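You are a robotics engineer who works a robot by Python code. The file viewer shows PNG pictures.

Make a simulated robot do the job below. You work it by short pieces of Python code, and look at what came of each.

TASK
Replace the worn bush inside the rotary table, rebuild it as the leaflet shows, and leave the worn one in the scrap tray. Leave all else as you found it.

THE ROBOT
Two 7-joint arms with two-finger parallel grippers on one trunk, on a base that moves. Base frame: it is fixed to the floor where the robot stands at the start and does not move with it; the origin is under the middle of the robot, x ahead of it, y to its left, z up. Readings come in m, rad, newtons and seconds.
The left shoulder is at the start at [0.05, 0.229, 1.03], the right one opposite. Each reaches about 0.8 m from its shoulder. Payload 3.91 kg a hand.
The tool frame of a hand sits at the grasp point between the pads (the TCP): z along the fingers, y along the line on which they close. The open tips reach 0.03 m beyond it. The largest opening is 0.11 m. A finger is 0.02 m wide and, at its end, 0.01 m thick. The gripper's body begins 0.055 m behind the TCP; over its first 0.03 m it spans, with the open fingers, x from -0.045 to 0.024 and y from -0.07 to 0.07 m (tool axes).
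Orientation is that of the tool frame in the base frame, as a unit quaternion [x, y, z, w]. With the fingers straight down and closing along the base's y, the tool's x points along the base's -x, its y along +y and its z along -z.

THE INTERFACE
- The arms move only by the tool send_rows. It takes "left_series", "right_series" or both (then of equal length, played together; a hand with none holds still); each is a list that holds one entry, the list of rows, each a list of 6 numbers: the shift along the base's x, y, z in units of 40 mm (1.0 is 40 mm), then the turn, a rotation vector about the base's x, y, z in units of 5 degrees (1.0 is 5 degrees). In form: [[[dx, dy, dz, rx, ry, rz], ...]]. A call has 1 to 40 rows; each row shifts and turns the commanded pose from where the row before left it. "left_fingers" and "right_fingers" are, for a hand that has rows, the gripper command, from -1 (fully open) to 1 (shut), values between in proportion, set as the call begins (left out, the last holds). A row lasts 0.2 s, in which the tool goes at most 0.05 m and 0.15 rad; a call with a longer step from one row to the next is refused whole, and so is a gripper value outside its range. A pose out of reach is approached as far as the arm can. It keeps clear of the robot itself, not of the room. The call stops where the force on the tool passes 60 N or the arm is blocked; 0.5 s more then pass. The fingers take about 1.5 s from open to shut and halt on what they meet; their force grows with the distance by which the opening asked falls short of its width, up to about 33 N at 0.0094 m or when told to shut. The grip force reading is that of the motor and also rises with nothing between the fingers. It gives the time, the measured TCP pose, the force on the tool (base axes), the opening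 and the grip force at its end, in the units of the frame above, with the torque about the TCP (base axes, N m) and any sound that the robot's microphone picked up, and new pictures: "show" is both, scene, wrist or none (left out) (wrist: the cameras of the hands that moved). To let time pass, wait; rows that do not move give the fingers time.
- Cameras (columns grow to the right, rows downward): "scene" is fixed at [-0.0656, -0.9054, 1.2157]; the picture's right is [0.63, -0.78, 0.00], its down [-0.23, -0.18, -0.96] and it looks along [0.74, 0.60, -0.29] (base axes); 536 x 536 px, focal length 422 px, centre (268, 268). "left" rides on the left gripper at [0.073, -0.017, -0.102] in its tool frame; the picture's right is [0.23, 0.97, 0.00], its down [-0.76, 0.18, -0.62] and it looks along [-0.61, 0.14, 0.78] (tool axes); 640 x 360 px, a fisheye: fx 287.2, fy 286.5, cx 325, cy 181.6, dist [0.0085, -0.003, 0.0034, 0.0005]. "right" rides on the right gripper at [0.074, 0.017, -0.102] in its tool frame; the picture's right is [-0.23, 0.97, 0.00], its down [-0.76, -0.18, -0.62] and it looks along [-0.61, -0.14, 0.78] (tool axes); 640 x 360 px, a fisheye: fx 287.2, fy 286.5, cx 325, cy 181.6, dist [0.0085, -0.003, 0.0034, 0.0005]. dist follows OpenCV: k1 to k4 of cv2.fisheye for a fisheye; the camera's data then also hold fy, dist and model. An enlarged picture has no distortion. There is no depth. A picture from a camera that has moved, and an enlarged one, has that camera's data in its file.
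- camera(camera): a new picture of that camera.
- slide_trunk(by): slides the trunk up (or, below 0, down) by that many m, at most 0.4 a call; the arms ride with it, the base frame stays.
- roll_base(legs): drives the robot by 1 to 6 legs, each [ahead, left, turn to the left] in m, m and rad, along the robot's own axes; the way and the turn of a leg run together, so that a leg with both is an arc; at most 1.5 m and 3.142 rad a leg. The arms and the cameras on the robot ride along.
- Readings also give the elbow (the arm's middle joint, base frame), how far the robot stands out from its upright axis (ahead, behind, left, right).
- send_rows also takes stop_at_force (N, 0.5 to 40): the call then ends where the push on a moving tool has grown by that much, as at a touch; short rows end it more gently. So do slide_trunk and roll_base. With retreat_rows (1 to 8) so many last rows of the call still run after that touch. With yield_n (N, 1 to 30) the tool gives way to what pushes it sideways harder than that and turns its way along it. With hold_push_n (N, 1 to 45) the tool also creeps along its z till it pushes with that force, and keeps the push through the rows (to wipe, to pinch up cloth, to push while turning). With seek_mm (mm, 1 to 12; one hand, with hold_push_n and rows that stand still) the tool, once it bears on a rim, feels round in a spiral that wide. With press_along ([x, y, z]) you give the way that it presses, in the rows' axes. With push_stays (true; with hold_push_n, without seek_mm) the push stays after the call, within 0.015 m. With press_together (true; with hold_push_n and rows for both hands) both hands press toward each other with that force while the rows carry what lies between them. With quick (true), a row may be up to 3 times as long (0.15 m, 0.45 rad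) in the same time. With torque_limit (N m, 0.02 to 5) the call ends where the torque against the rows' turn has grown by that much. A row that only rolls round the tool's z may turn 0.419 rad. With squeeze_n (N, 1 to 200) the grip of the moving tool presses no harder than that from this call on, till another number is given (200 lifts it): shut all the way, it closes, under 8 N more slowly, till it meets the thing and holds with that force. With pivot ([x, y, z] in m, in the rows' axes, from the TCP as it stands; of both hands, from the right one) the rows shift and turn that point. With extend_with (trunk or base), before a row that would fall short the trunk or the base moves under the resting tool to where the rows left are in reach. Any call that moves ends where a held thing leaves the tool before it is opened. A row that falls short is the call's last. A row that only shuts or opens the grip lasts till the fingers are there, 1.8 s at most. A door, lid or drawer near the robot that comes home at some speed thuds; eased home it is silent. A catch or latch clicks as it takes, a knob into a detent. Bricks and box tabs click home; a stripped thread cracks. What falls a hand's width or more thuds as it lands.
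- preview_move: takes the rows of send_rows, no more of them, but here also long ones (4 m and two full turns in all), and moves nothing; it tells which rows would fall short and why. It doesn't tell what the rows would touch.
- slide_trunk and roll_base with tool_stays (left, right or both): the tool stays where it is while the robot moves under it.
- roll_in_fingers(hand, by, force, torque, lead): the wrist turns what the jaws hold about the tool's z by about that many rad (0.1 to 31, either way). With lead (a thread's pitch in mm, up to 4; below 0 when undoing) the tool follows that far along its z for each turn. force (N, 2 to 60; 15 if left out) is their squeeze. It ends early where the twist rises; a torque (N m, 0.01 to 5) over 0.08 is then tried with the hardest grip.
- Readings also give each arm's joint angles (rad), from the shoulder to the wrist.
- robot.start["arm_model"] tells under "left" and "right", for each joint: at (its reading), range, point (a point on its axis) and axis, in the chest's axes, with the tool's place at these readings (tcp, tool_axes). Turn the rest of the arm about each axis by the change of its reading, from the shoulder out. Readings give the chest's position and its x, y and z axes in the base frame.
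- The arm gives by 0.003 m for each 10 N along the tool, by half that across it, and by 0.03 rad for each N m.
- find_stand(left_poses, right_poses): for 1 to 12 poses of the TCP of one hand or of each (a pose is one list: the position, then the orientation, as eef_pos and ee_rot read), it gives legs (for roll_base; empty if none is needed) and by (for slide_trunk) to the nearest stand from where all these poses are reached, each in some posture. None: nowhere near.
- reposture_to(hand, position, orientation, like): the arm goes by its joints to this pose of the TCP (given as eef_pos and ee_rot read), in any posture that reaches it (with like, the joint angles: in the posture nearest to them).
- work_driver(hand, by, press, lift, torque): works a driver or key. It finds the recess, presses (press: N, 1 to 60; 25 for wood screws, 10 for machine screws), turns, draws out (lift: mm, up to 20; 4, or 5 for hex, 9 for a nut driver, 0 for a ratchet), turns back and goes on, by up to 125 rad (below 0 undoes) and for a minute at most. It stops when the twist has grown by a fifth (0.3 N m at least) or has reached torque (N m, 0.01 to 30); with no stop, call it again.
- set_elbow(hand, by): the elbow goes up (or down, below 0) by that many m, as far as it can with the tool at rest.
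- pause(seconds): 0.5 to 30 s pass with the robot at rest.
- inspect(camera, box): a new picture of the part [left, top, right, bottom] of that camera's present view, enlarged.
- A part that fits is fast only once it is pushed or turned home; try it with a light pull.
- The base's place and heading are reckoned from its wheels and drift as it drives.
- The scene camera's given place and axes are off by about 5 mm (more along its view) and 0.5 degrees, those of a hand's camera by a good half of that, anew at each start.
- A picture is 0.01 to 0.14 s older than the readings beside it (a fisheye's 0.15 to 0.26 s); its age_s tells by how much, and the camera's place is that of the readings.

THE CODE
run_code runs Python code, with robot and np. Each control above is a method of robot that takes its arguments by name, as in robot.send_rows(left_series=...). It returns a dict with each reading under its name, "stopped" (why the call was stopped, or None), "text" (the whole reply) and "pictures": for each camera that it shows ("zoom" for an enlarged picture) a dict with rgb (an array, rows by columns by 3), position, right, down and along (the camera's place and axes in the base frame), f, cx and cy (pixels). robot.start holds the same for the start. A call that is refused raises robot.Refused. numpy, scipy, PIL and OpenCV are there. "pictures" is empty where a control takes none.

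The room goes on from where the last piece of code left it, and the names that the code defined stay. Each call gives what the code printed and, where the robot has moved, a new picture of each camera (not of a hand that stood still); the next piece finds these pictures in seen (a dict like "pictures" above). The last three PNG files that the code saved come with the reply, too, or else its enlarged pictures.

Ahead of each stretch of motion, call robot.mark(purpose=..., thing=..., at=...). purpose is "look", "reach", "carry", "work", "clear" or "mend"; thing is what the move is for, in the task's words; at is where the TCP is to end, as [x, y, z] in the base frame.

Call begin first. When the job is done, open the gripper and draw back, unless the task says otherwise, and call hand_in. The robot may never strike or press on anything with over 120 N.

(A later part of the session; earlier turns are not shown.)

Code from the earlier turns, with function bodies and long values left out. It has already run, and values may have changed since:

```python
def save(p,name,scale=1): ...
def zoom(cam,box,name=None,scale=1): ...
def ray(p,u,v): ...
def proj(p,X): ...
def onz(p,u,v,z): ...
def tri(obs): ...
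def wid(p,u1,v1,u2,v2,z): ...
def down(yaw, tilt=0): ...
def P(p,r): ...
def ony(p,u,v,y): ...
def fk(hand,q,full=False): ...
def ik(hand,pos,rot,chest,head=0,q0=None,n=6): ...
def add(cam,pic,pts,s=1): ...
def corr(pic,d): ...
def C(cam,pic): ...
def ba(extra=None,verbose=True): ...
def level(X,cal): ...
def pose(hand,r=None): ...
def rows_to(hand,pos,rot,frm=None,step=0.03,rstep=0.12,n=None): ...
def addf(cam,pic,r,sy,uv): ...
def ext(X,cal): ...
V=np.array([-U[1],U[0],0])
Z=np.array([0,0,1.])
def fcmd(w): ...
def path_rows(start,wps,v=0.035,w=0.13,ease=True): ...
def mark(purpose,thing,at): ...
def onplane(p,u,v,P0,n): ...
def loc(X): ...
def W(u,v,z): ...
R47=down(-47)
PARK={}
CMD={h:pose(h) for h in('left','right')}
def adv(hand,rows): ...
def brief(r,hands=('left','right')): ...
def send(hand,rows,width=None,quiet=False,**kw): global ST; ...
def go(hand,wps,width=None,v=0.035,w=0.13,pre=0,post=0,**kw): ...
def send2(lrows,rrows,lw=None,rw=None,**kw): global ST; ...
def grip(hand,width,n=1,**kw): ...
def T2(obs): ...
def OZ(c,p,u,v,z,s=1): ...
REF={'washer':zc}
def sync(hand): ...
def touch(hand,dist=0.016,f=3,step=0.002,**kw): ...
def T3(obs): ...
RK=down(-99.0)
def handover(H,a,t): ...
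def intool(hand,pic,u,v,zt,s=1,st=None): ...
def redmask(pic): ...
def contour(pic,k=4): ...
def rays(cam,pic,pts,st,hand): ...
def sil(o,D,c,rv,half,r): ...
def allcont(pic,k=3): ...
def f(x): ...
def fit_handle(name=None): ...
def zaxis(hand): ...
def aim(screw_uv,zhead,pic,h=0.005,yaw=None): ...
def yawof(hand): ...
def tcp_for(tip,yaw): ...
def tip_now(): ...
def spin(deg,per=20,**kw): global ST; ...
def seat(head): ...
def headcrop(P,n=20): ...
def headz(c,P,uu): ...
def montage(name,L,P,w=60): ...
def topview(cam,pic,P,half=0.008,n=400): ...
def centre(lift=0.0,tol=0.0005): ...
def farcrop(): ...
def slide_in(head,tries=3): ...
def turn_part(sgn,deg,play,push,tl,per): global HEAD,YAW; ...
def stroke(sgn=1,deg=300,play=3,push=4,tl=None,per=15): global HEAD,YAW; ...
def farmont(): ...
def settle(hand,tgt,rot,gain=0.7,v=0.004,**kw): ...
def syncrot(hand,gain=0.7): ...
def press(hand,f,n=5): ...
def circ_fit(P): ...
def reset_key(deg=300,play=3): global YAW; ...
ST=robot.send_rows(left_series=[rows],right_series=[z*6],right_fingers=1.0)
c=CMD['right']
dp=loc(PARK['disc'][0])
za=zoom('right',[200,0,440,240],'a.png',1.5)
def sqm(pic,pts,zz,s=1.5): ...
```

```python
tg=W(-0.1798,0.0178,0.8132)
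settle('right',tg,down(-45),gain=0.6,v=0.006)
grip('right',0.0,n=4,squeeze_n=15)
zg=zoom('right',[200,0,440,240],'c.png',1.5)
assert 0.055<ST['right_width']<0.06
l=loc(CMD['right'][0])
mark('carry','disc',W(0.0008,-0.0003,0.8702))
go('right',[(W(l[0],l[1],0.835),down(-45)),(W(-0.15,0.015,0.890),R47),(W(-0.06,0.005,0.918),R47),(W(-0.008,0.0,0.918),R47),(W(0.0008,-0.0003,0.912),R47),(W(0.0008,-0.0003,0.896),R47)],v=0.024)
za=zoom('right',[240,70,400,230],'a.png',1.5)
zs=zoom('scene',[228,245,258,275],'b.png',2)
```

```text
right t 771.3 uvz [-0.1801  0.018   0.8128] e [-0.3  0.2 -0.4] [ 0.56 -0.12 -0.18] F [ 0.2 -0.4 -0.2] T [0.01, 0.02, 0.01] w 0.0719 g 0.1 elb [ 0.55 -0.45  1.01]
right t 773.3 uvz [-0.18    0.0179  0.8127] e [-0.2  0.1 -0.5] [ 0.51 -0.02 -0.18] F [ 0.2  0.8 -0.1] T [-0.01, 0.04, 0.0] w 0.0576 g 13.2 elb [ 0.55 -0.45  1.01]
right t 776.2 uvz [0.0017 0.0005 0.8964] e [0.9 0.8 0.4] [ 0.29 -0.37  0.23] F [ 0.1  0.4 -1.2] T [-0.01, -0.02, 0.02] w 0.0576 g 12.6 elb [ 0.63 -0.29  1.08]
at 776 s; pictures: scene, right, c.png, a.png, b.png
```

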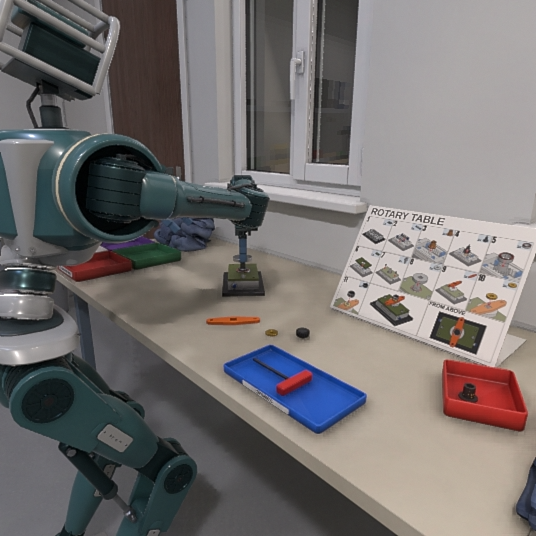

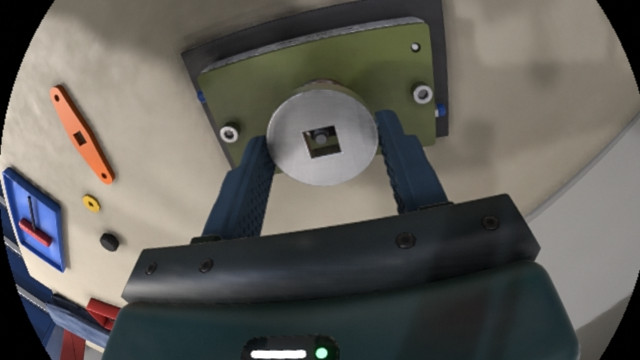

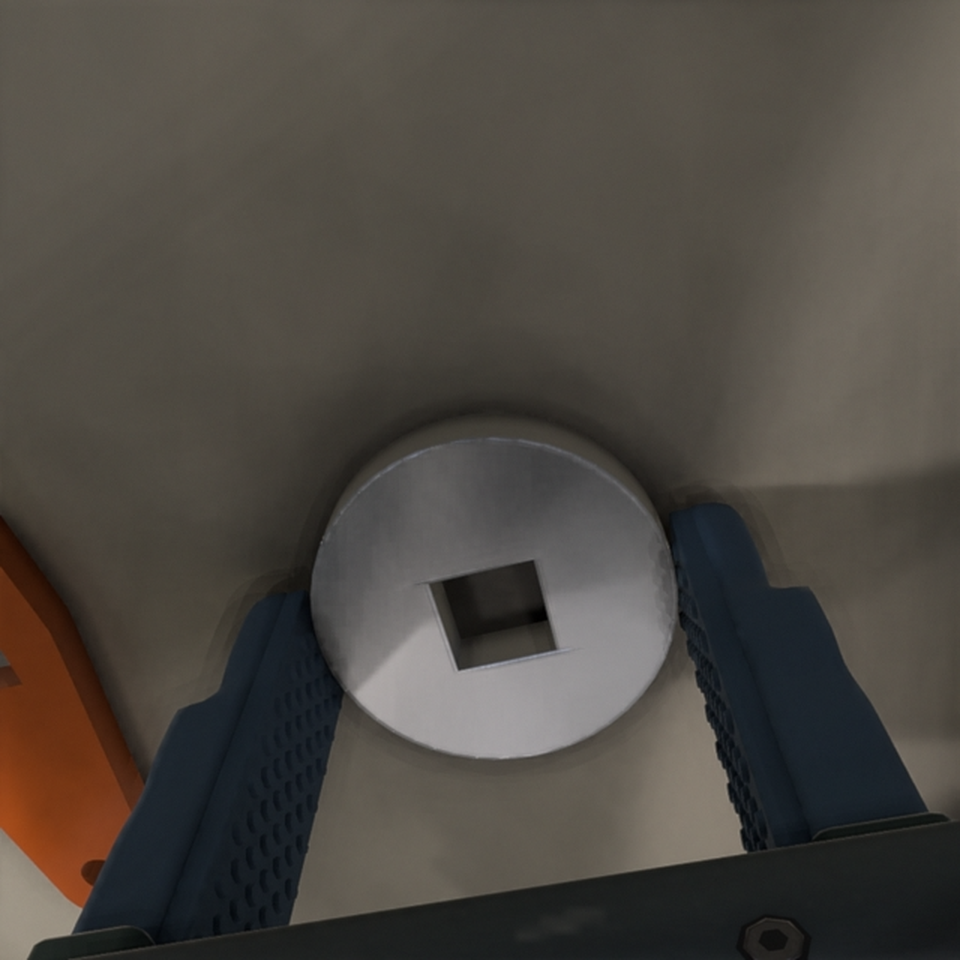

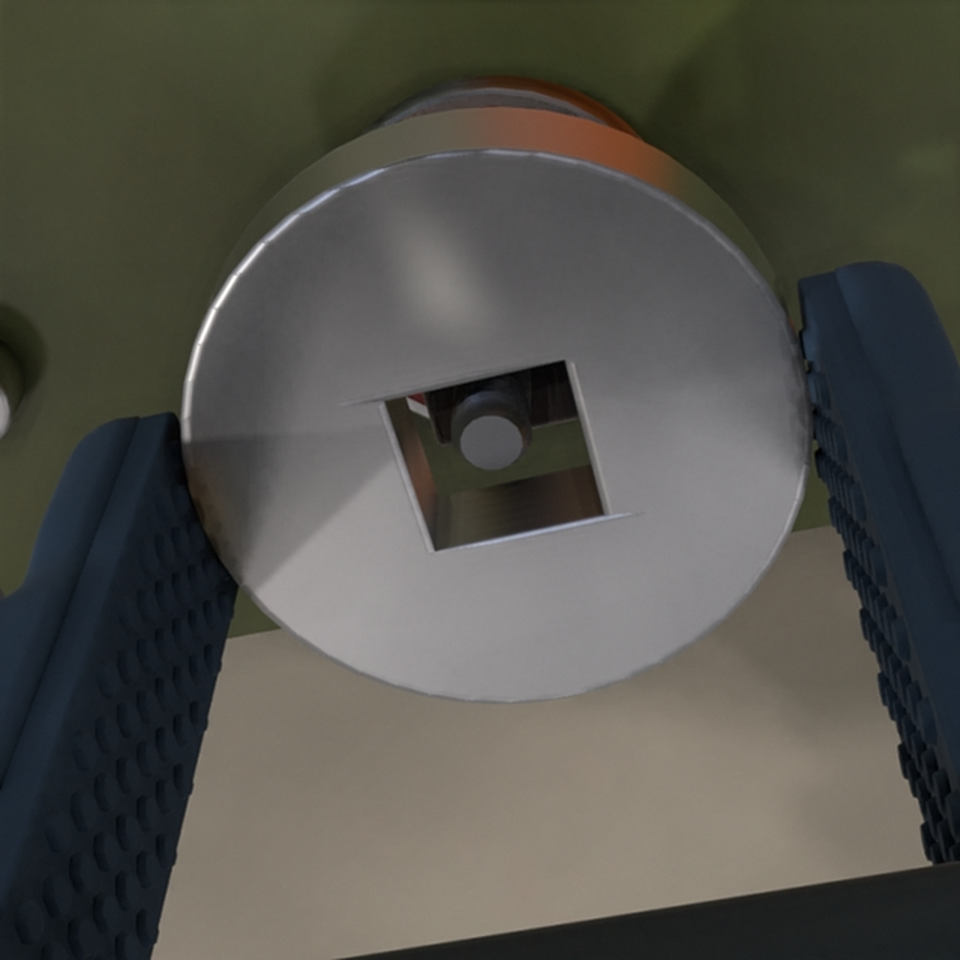

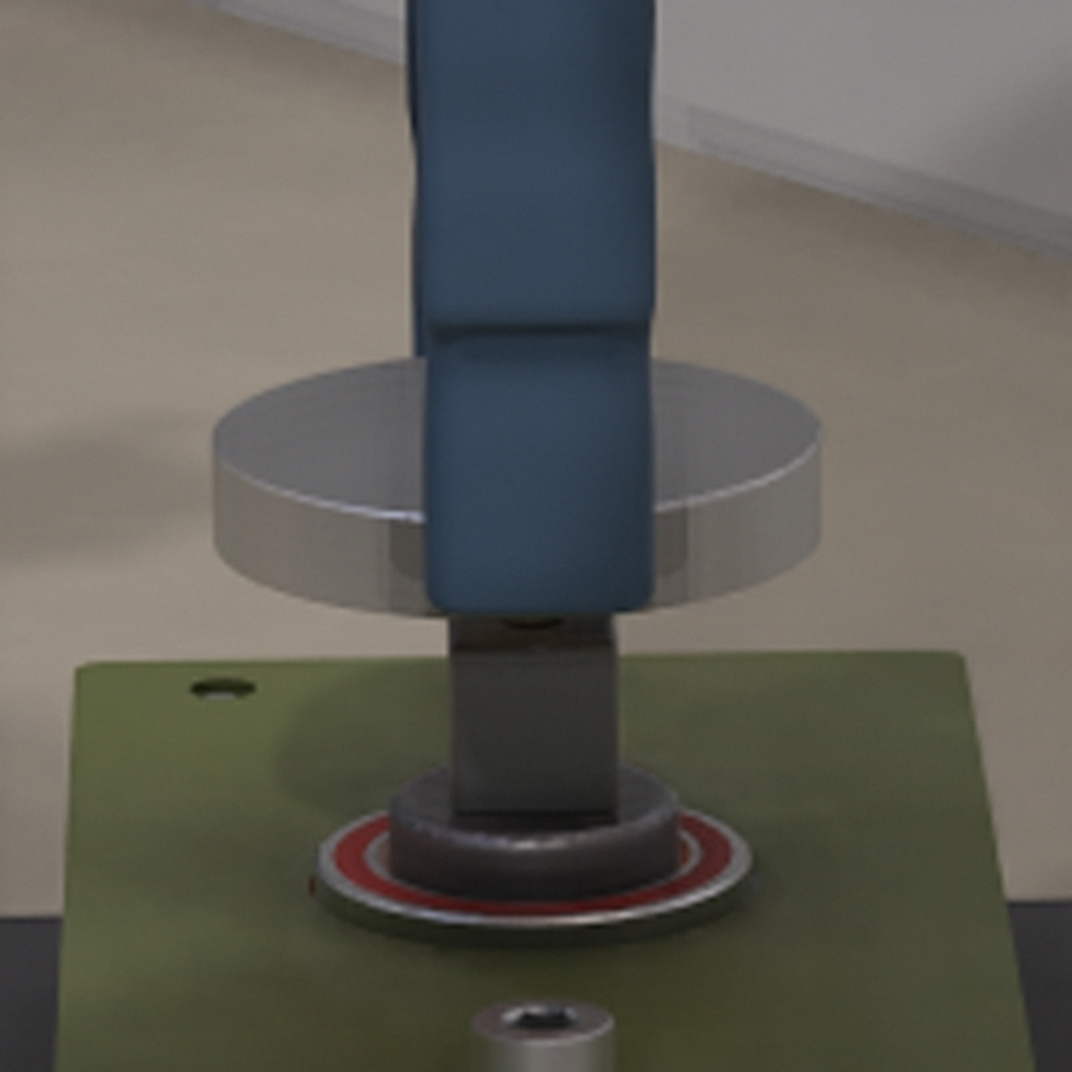

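```python
zt=0.8964-0.0227
cn,an=sqm(za,[(383,402),(568,360),(609,515),(435,551)],zt)
print('stud',OZ('right',za,491,442,0.8705,1.5))
print('sq far corners',OZ('right',za,440,444,0.854,1.5),OZ('right',za,575,418,0.854,1.5))
pl=robot.camera(camera='left')['pictures']['left']
uv=proj(C('left',pl),W(0,0,0.86))[0]; print(uv)
zl_=zoom('left',[uv[0]-45,0,uv[0]+45,90],'a.png',1.5)
```

```text
centre [0.0015 0.0022 0.8737] angle [2.1 0.7 2.  0.5] 1.32 side 0.0164
stud [0.0008 0.0024 0.8705]
sq far corners [-0.0067 -0.0058  0.854 ] [ 0.0075 -0.0059  0.854 ]
[292.3887  15.3175]
at 776 s; pictures: a.png
```

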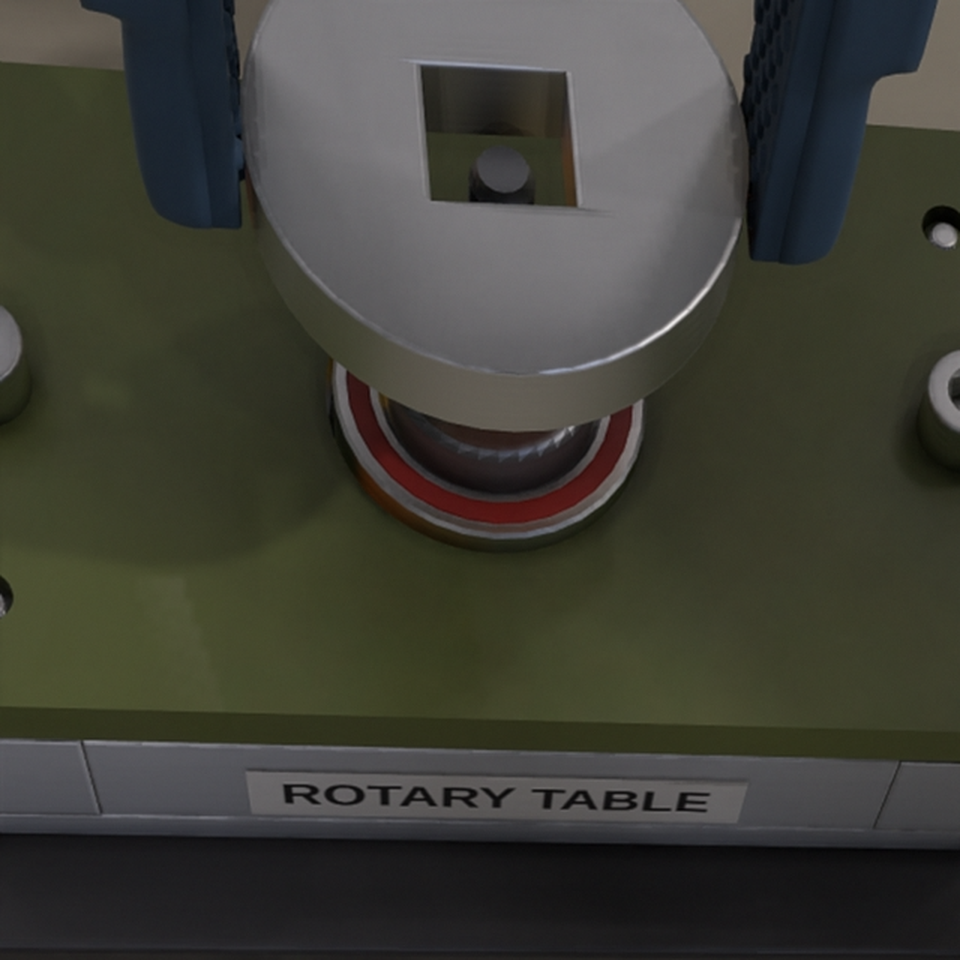

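```python
settle('right',W(0.0010,-0.0005,0.8895),down(-48.4),gain=0.7,v=0.004)
zs=zoom('scene',[228,245,258,275],'c.png',2)
touch('right',0.024,3)
za=zoom('right',[240,70,400,230],'a.png',1.5)
zs=zoom('scene',[228,245,258,275],'b.png',2)
```

```text
right t 777.2 uvz [0.0016 0.0005 0.8891] e [ 0.6  1.  -0.4] [ 0.09 -0.21  0.09] F [ 0.3  0.8 -2.4] T [-0.01, 0.0, -0.02] w 0.0576 g 12.3 elb [ 0.64 -0.29  1.07]
right t 778.6 uvz [ 0.0012 -0.0002  0.8853] e [0.2 0.3 0. ] [ 0.24 -0.27  0.09] F [ 0.3  0.3 -1.5] T [0.0, 0.02, -0.01] w 0.0576 g 12.7 elb [ 0.63 -0.29  1.07]
  >> ["stopped in row 4 (right hand): the force on the tool changed by as much as was asked; the commanded pose now lies on the row's line, as far along as the tool got"]
at 779 s; pictures: scene, right, c.png, a.png, b.png
```

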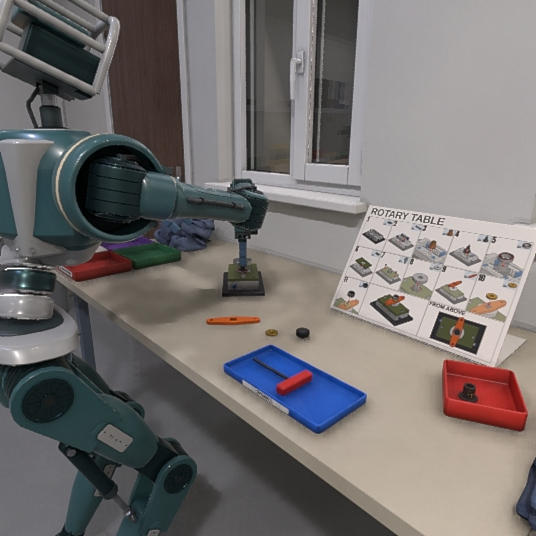

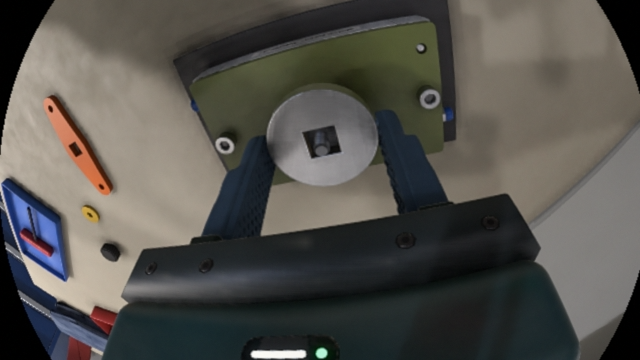

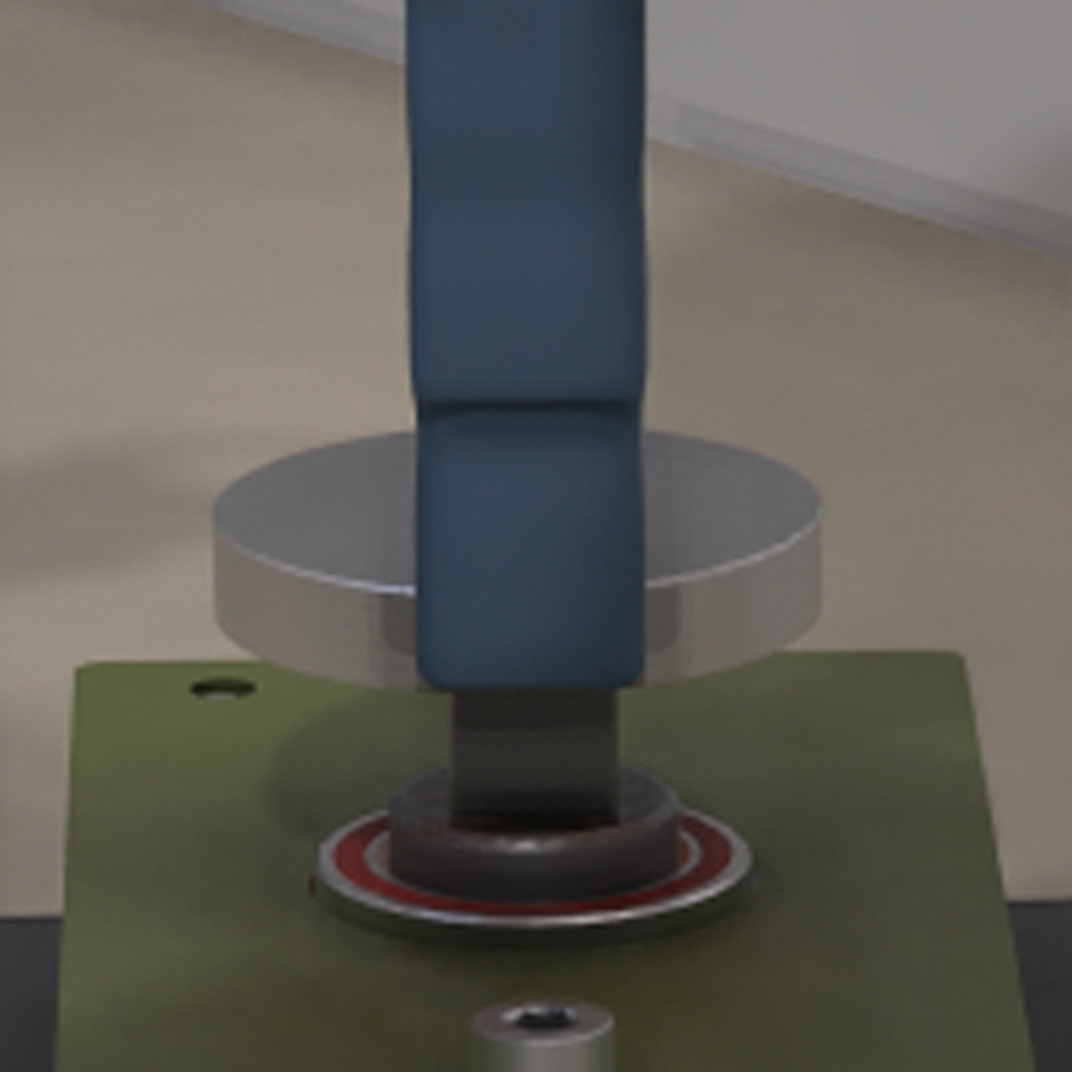

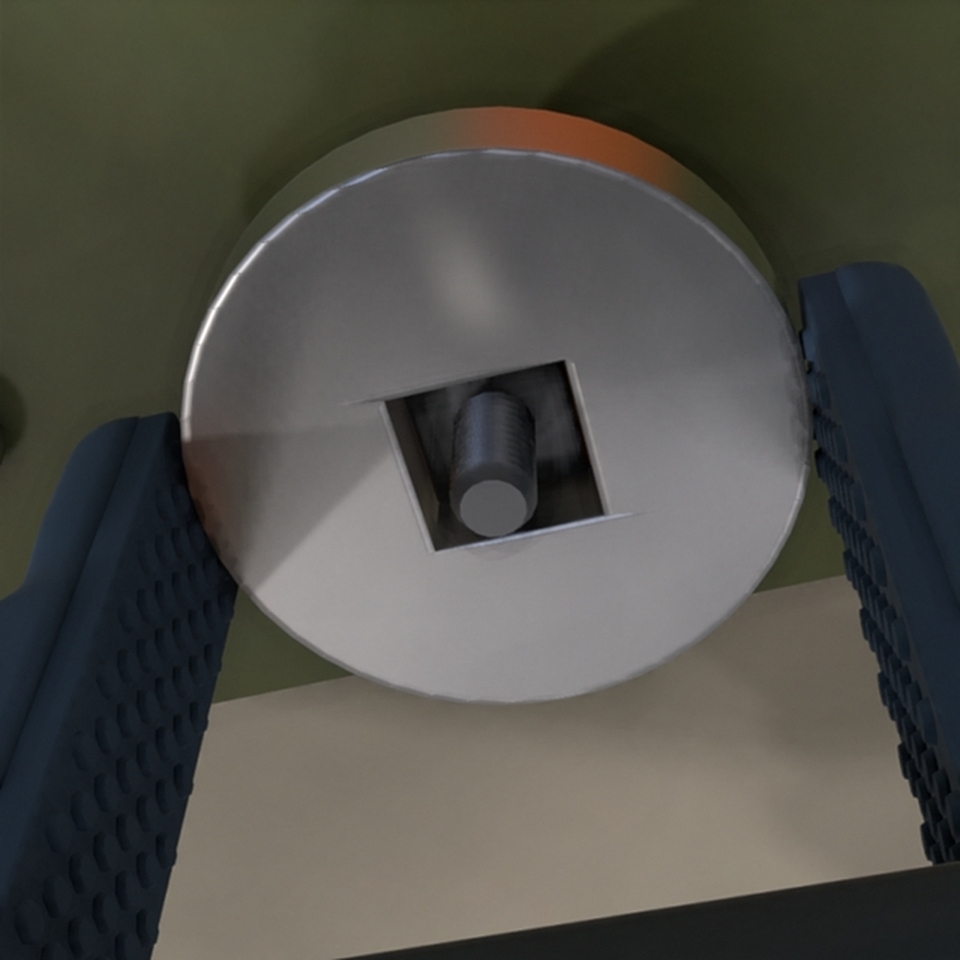

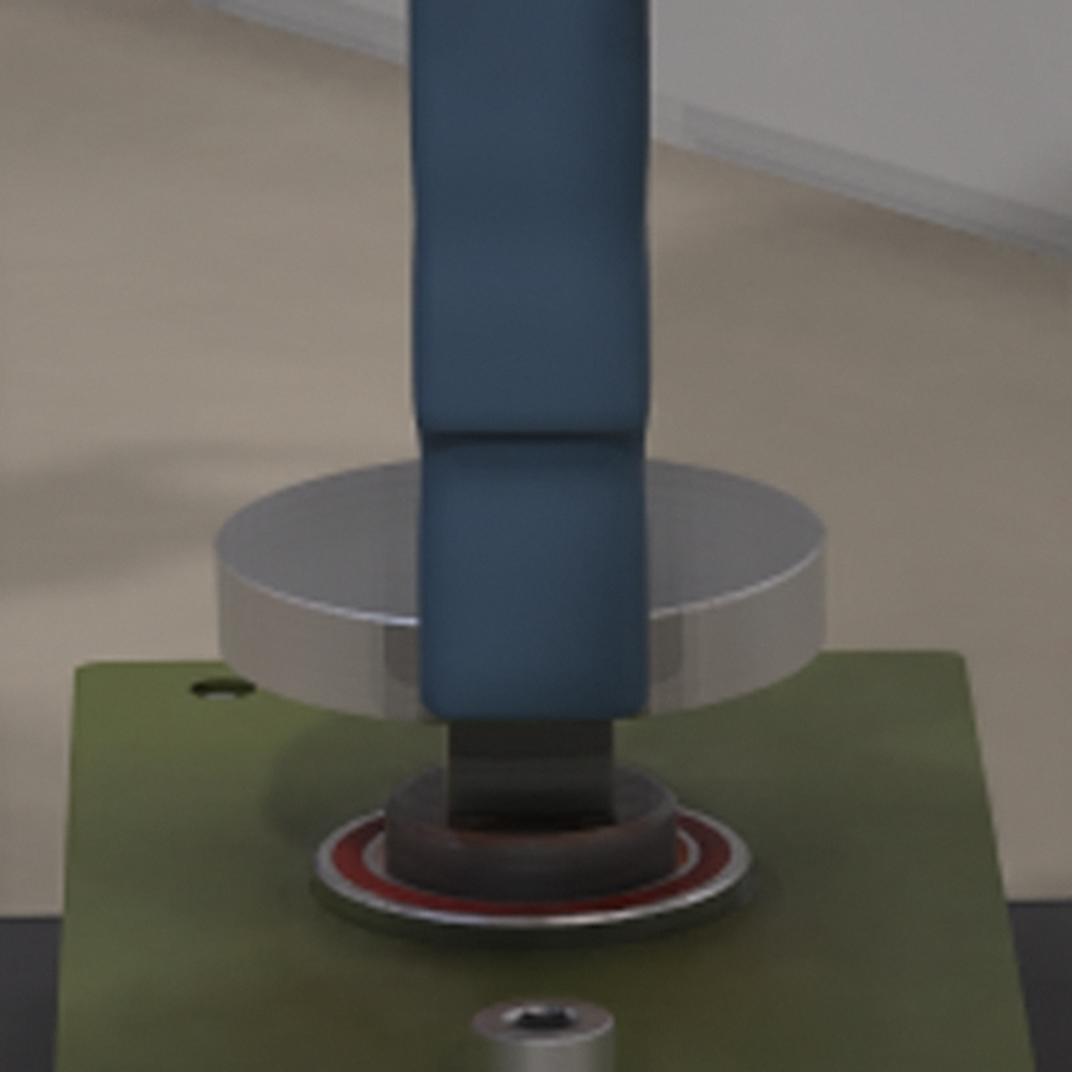

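```python
c=CMD['right']
go('right',[(c[0]-V*0.0012,c[1])],v=0.002)
touch('right',0.019,4)
za=zoom('right',[240,70,400,230],'a.png',1.5)
zs=zoom('scene',[228,245,258,275],'b.png',2)
```

```text
right t 779.0 uvz [ 0.0016 -0.0018  0.8839] e [ 0.6 -0.1 -1.4] [ 0.24 -0.27  0.09] F [-0.4 -0.3 -0.8] T [0.01, 0.02, -0.02] w 0.0576 g 12.4 elb [ 0.63 -0.29  1.07]
right t 781.6 uvz [ 0.0005 -0.002   0.8695] e [-0.5 -0.3  0. ] [ 0.24 -0.27  0.09] F [-0.2  0.1  0.1] T [0.02, 0.04, 0.01] w 0.0576 g 12.3 elb [ 0.63 -0.28  1.06]
  >> ["stopped in row 10 (right hand): the force on the tool changed by as much as was asked; the commanded pose now lies on the row's line, as far along as the tool got"]
at 782 s; pictures: scene, right, a.png, b.png
```

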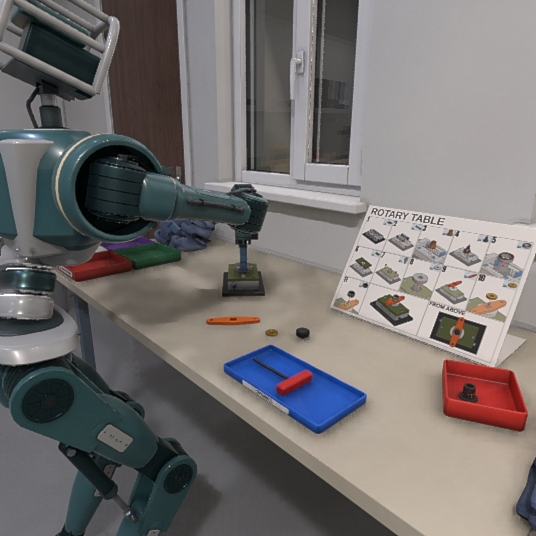

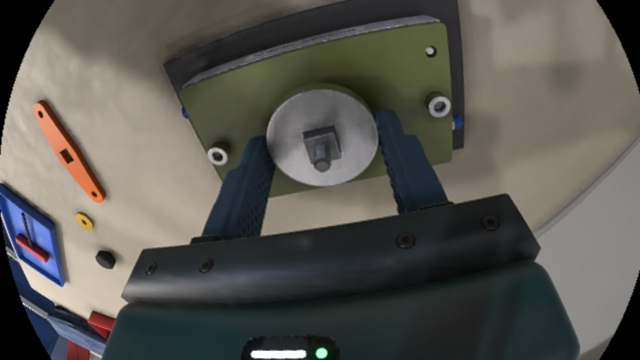

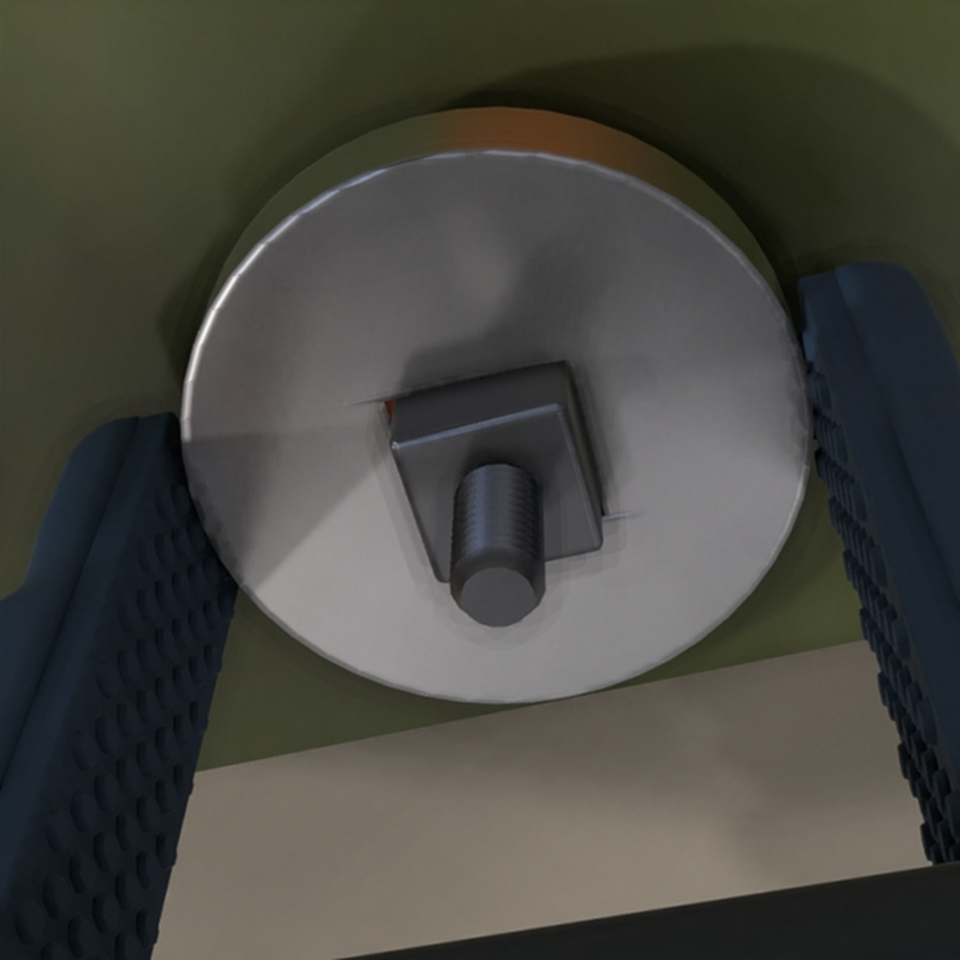

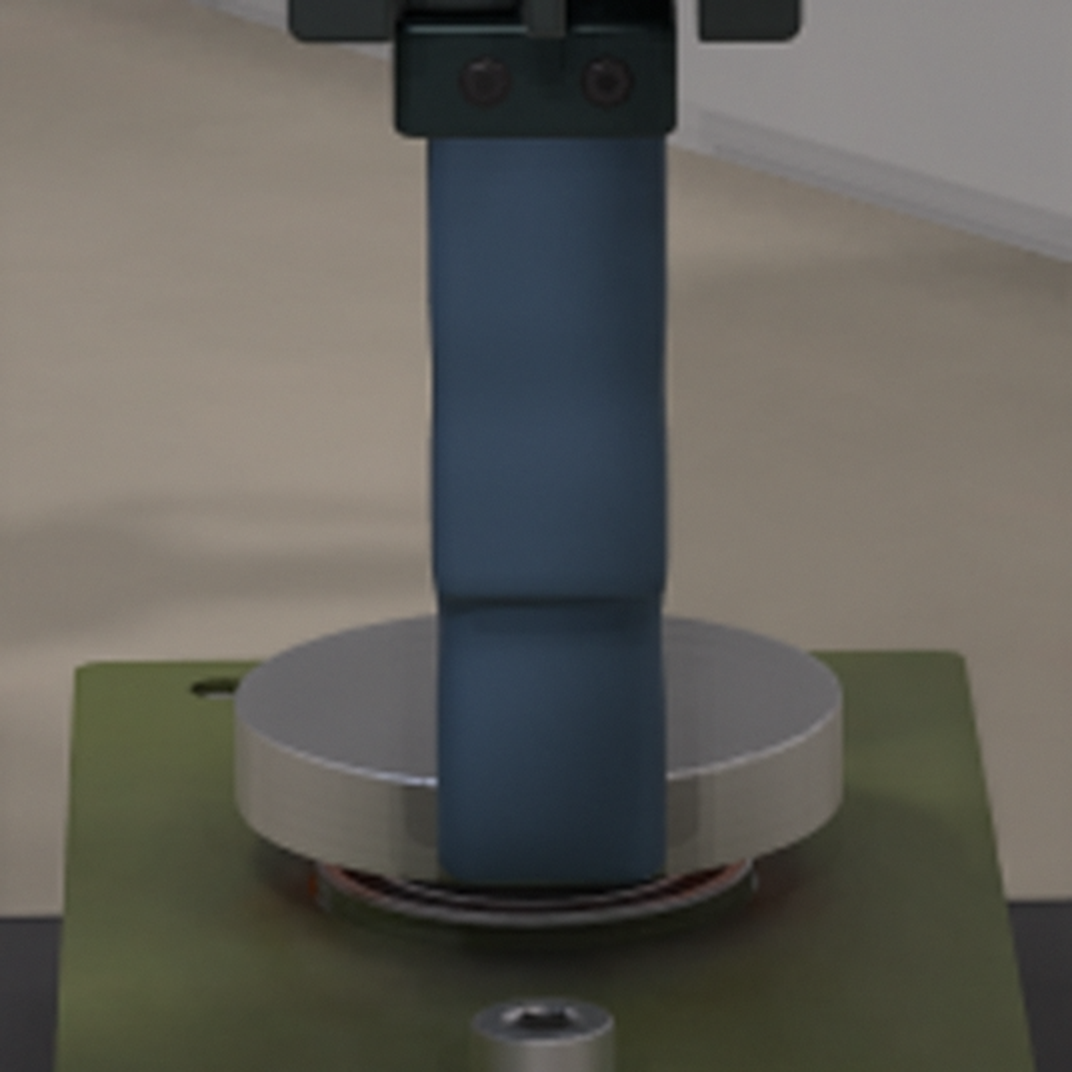

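```python
l=loc(CMD['right'][0])
mark('clear','disc',W(l[0],l[1],0.912))
go('right',[(W(l[0],l[1],0.912),R47)],width=0.068,v=0.022,pre=2,squeeze_n=200)
zs=zoom('scene',[213,240,273,300],'b.png',1.5)
dp=loc(PARK['arm'][0]); print(dp)
mark('reach','orange arm',PARK['arm'][0])
go('right',[(W(-0.03,0.003,0.918),R47),(W(dp[0]+0.05,dp[1]-0.004,0.885),R47),(W(dp[0],dp[1],0.852),R47),(W(dp[0],dp[1],0.832),R47)],width=0.048,v=0.035)
za=zoom('right',[140,0,500,300],'a.png',1.5); save(REF['arm_park'],'c.png',1.5); print(REF['arm_park']['f'],za['f'])
```

```text
right t 783.5 uvz [-0.0005 -0.0001  0.9124] e [-1.5  1.6  0.4] [ 0.14 -0.32 -0.18] F [-0.   0.3  0.2] T [-0.02, 0.03, 0.0] w 0.0676 g 0.0 elb [ 0.64 -0.29  1.08]
[-0.2686  0.0295  0.8126]
right t 786.1 uvz [-0.2697  0.0296  0.8317] e [-1.1  0.1 -0.3] [ 0.5  -0.28 -0.03] F [-0.2  0.8  0.1] T [0.02, 0.0, 0.0] w 0.0476 g 0.0 elb [ 0.5  -0.51  1.03]
1061.9 371.9
at 786 s; pictures: scene, right, b.png, a.png, c.png
```

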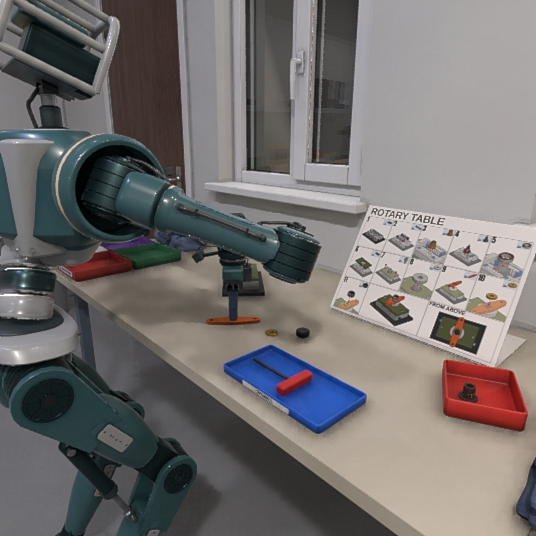

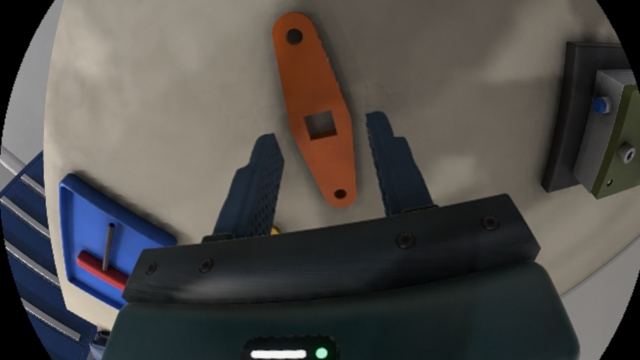

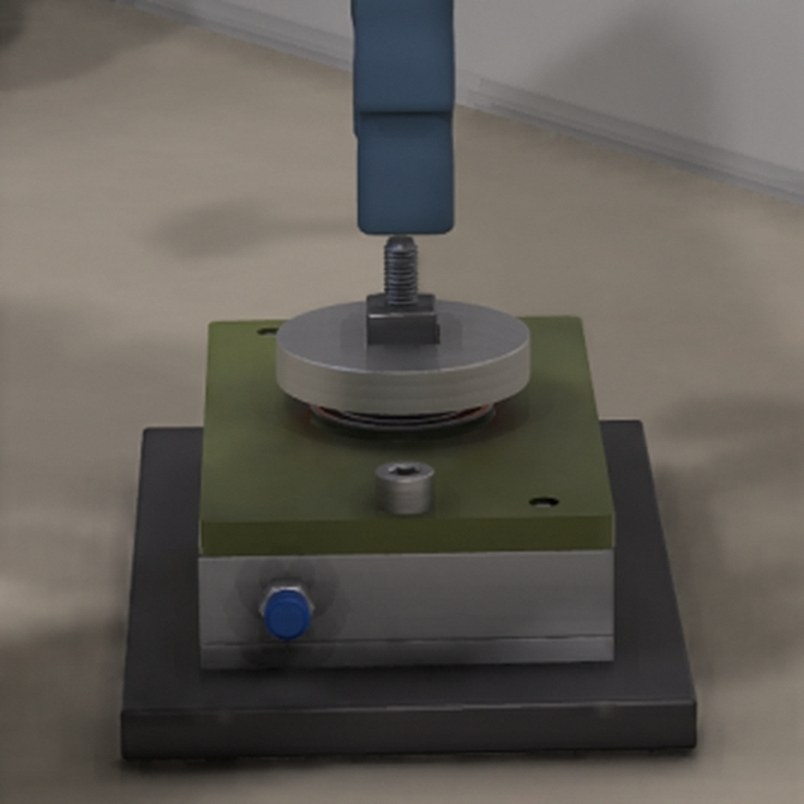

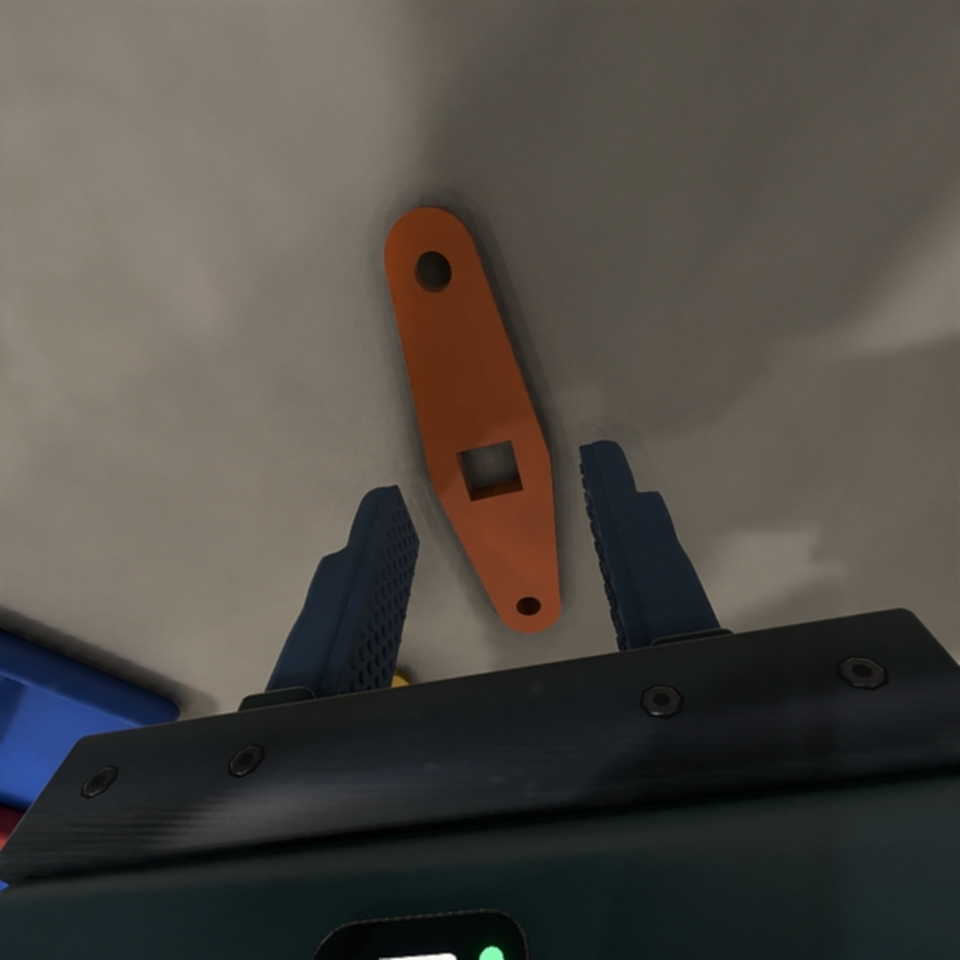

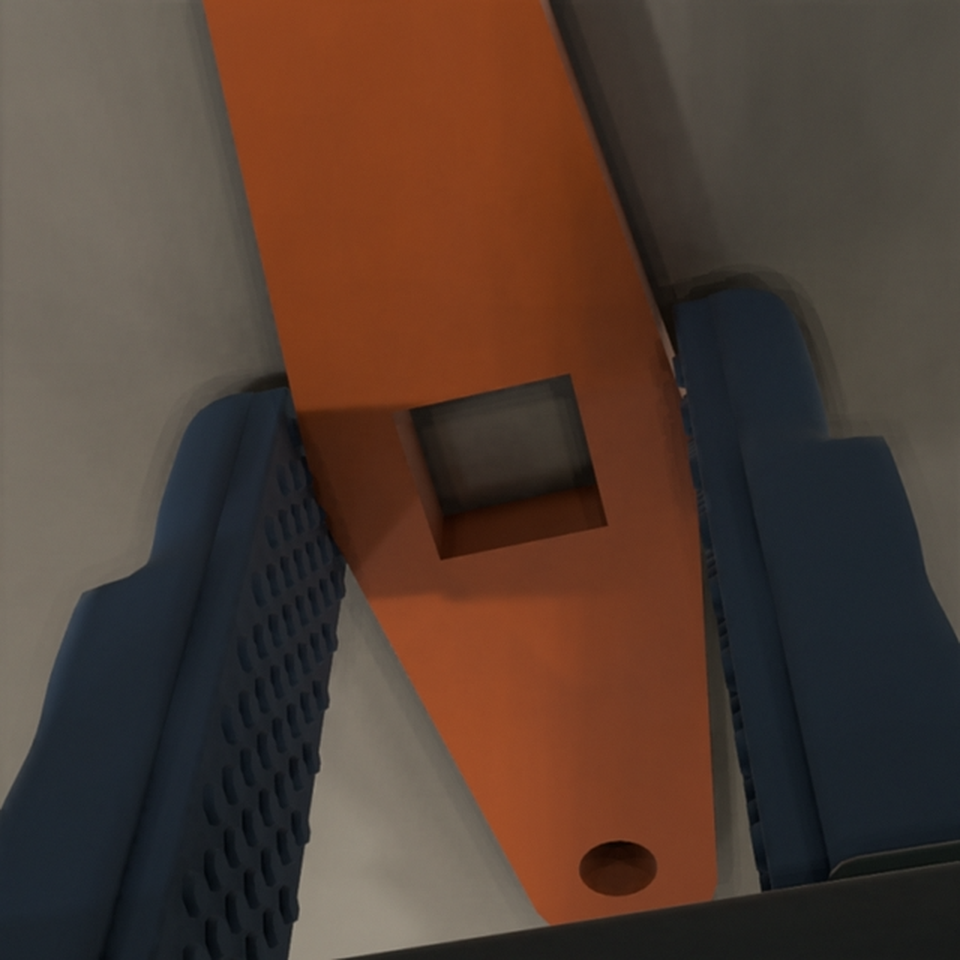

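```python
cn,an=sqm(za,[(457,452),(511,440),(523,489),(472,501)],0.788)
h1=OZ('right',za,433,272,0.788,1.5); h2=OZ('right',za,529,606,0.788,1.5); print(h1,h2,(h1+h2)/2,np.degrees(np.arctan2(h1[1]-h2[1],h1[0]-h2[0]))-90)
cr,ar=sqm(REF['arm_park'],[(391,413),(570,374),(607,525),(441,559)],0.788)
off=cr-loc(PARK['arm'][0]); print(off)
tg=W(cn[0]-off[0],cn[1]-off[1],0.8128); print(loc(tg))
settle('right',tg,R47,gain=0.6,v=0.006)
grip('right',0.0,n=4,squeeze_n=15)
zg=zoom('right',[240,70,400,230],'c.png',1.5)
```

```text
centre [-0.2695  0.03    0.788 ] angle [-0.3  1.   0.6  1.7] 0.76 side 0.0158
[-0.2707  0.0825  0.788 ] [-0.2686 -0.0226  0.788 ] [-0.2697  0.03    0.788 ] 1.1446729639192057
centre [-0.2698  0.0299  0.788 ] angle [1.2 0.6 0.9 1. ] 0.93 side 0.0162
[-0.0012  0.0003 -0.0246]
[-0.2683  0.0296  0.8128]
right t 787.7 uvz [-0.2682  0.0296  0.8136] e [ 0.1 -0.1  0.8] [ 0.45 -0.18 -0.03] F [ 0.1  0.  -0.6] T [-0.05, -0.02, -0.02] w 0.0476 g 0.0 elb [ 0.49 -0.51  1.03]
right t 789.5 uvz [-0.2684  0.0295  0.8134] e [-0.1 -0.2  0.6] [ 0.45 -0.18 -0.03] F [-0.   0.4 -0.1] T [-0.02, 0.0, 0.01] w 0.0349 g 15.5 elb [ 0.49 -0.51  1.03]
at 790 s; pictures: scene, right, c.png
```

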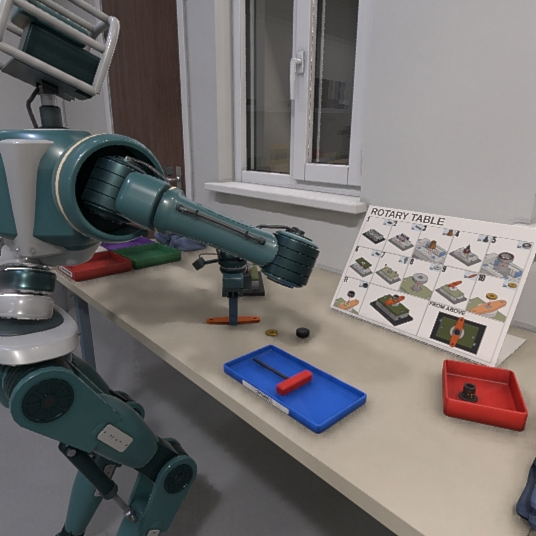

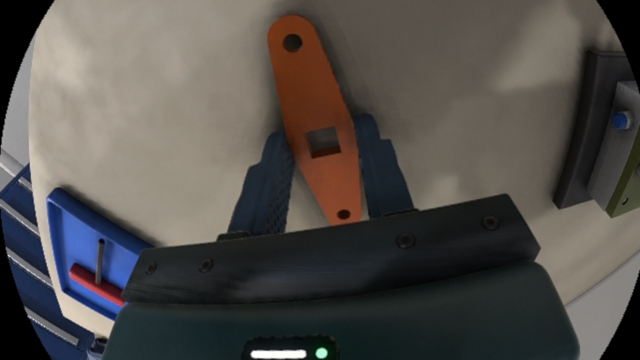

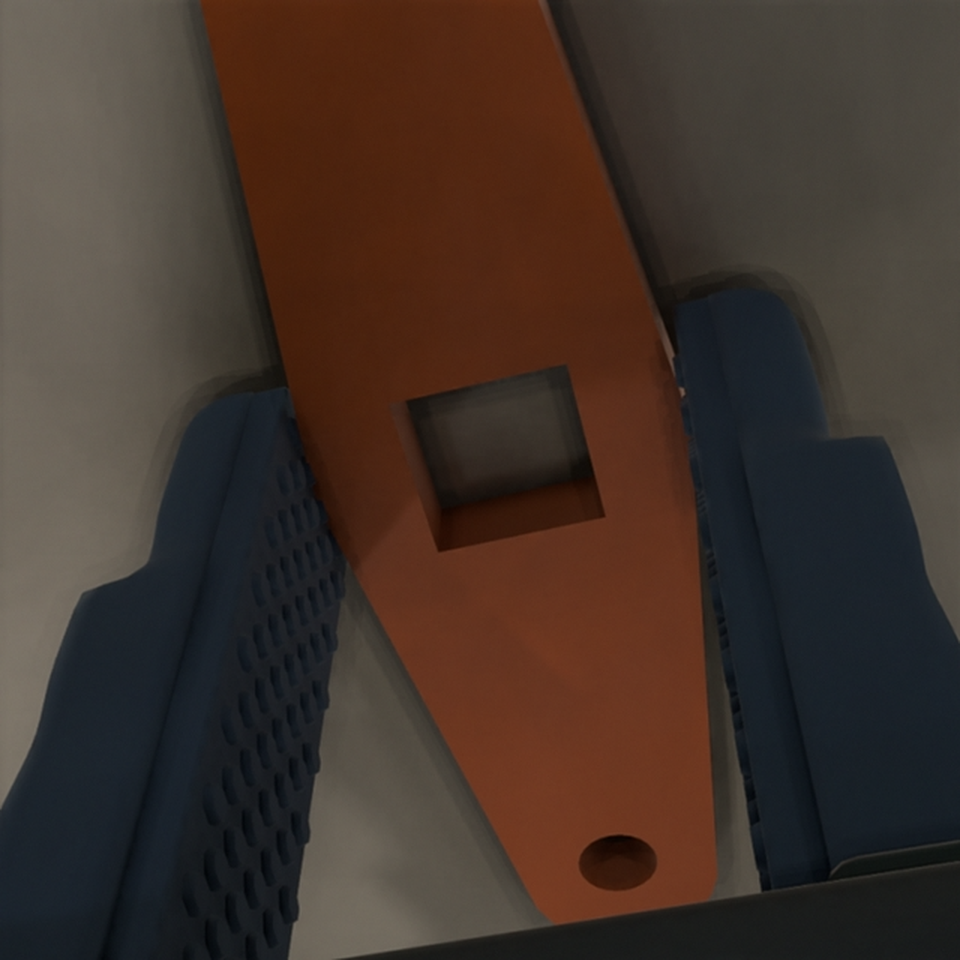

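```python
l=loc(CMD['right'][0]); R48=down(-48)
mark('carry','orange arm',W(0.001,-0.0008,0.8795))
go('right',[(W(l[0],l[1],0.835),R47),(W(-0.22,0.024,0.885),R47),(W(-0.07,0.006,0.920),R48),(W(-0.008,0.0,0.920),R48),(W(0.001,-0.0008,0.913),R48),(W(0.001,-0.0008,0.897),R48)],v=0.026)
za=zoom('right',[240,70,400,230],'a.png',1.5)
zs=zoom('scene',[213,235,273,295],'b.png',2)
zl_=zoom('left',[247,0,337,90],'c.png',1.5)
```

```text
right t 793.1 uvz [ 0.0008 -0.001   0.897 ] e [-0.2 -0.2  0. ] [ 0.2  -0.17  0.1 ] F [ 0.1 -0.5 -0.8] T [-0.02, 0.02, -0.01] w 0.0349 g 15.5 elb [ 0.63 -0.29  1.08]
at 793 s; pictures: scene, right, a.png, b.png, c.png
```

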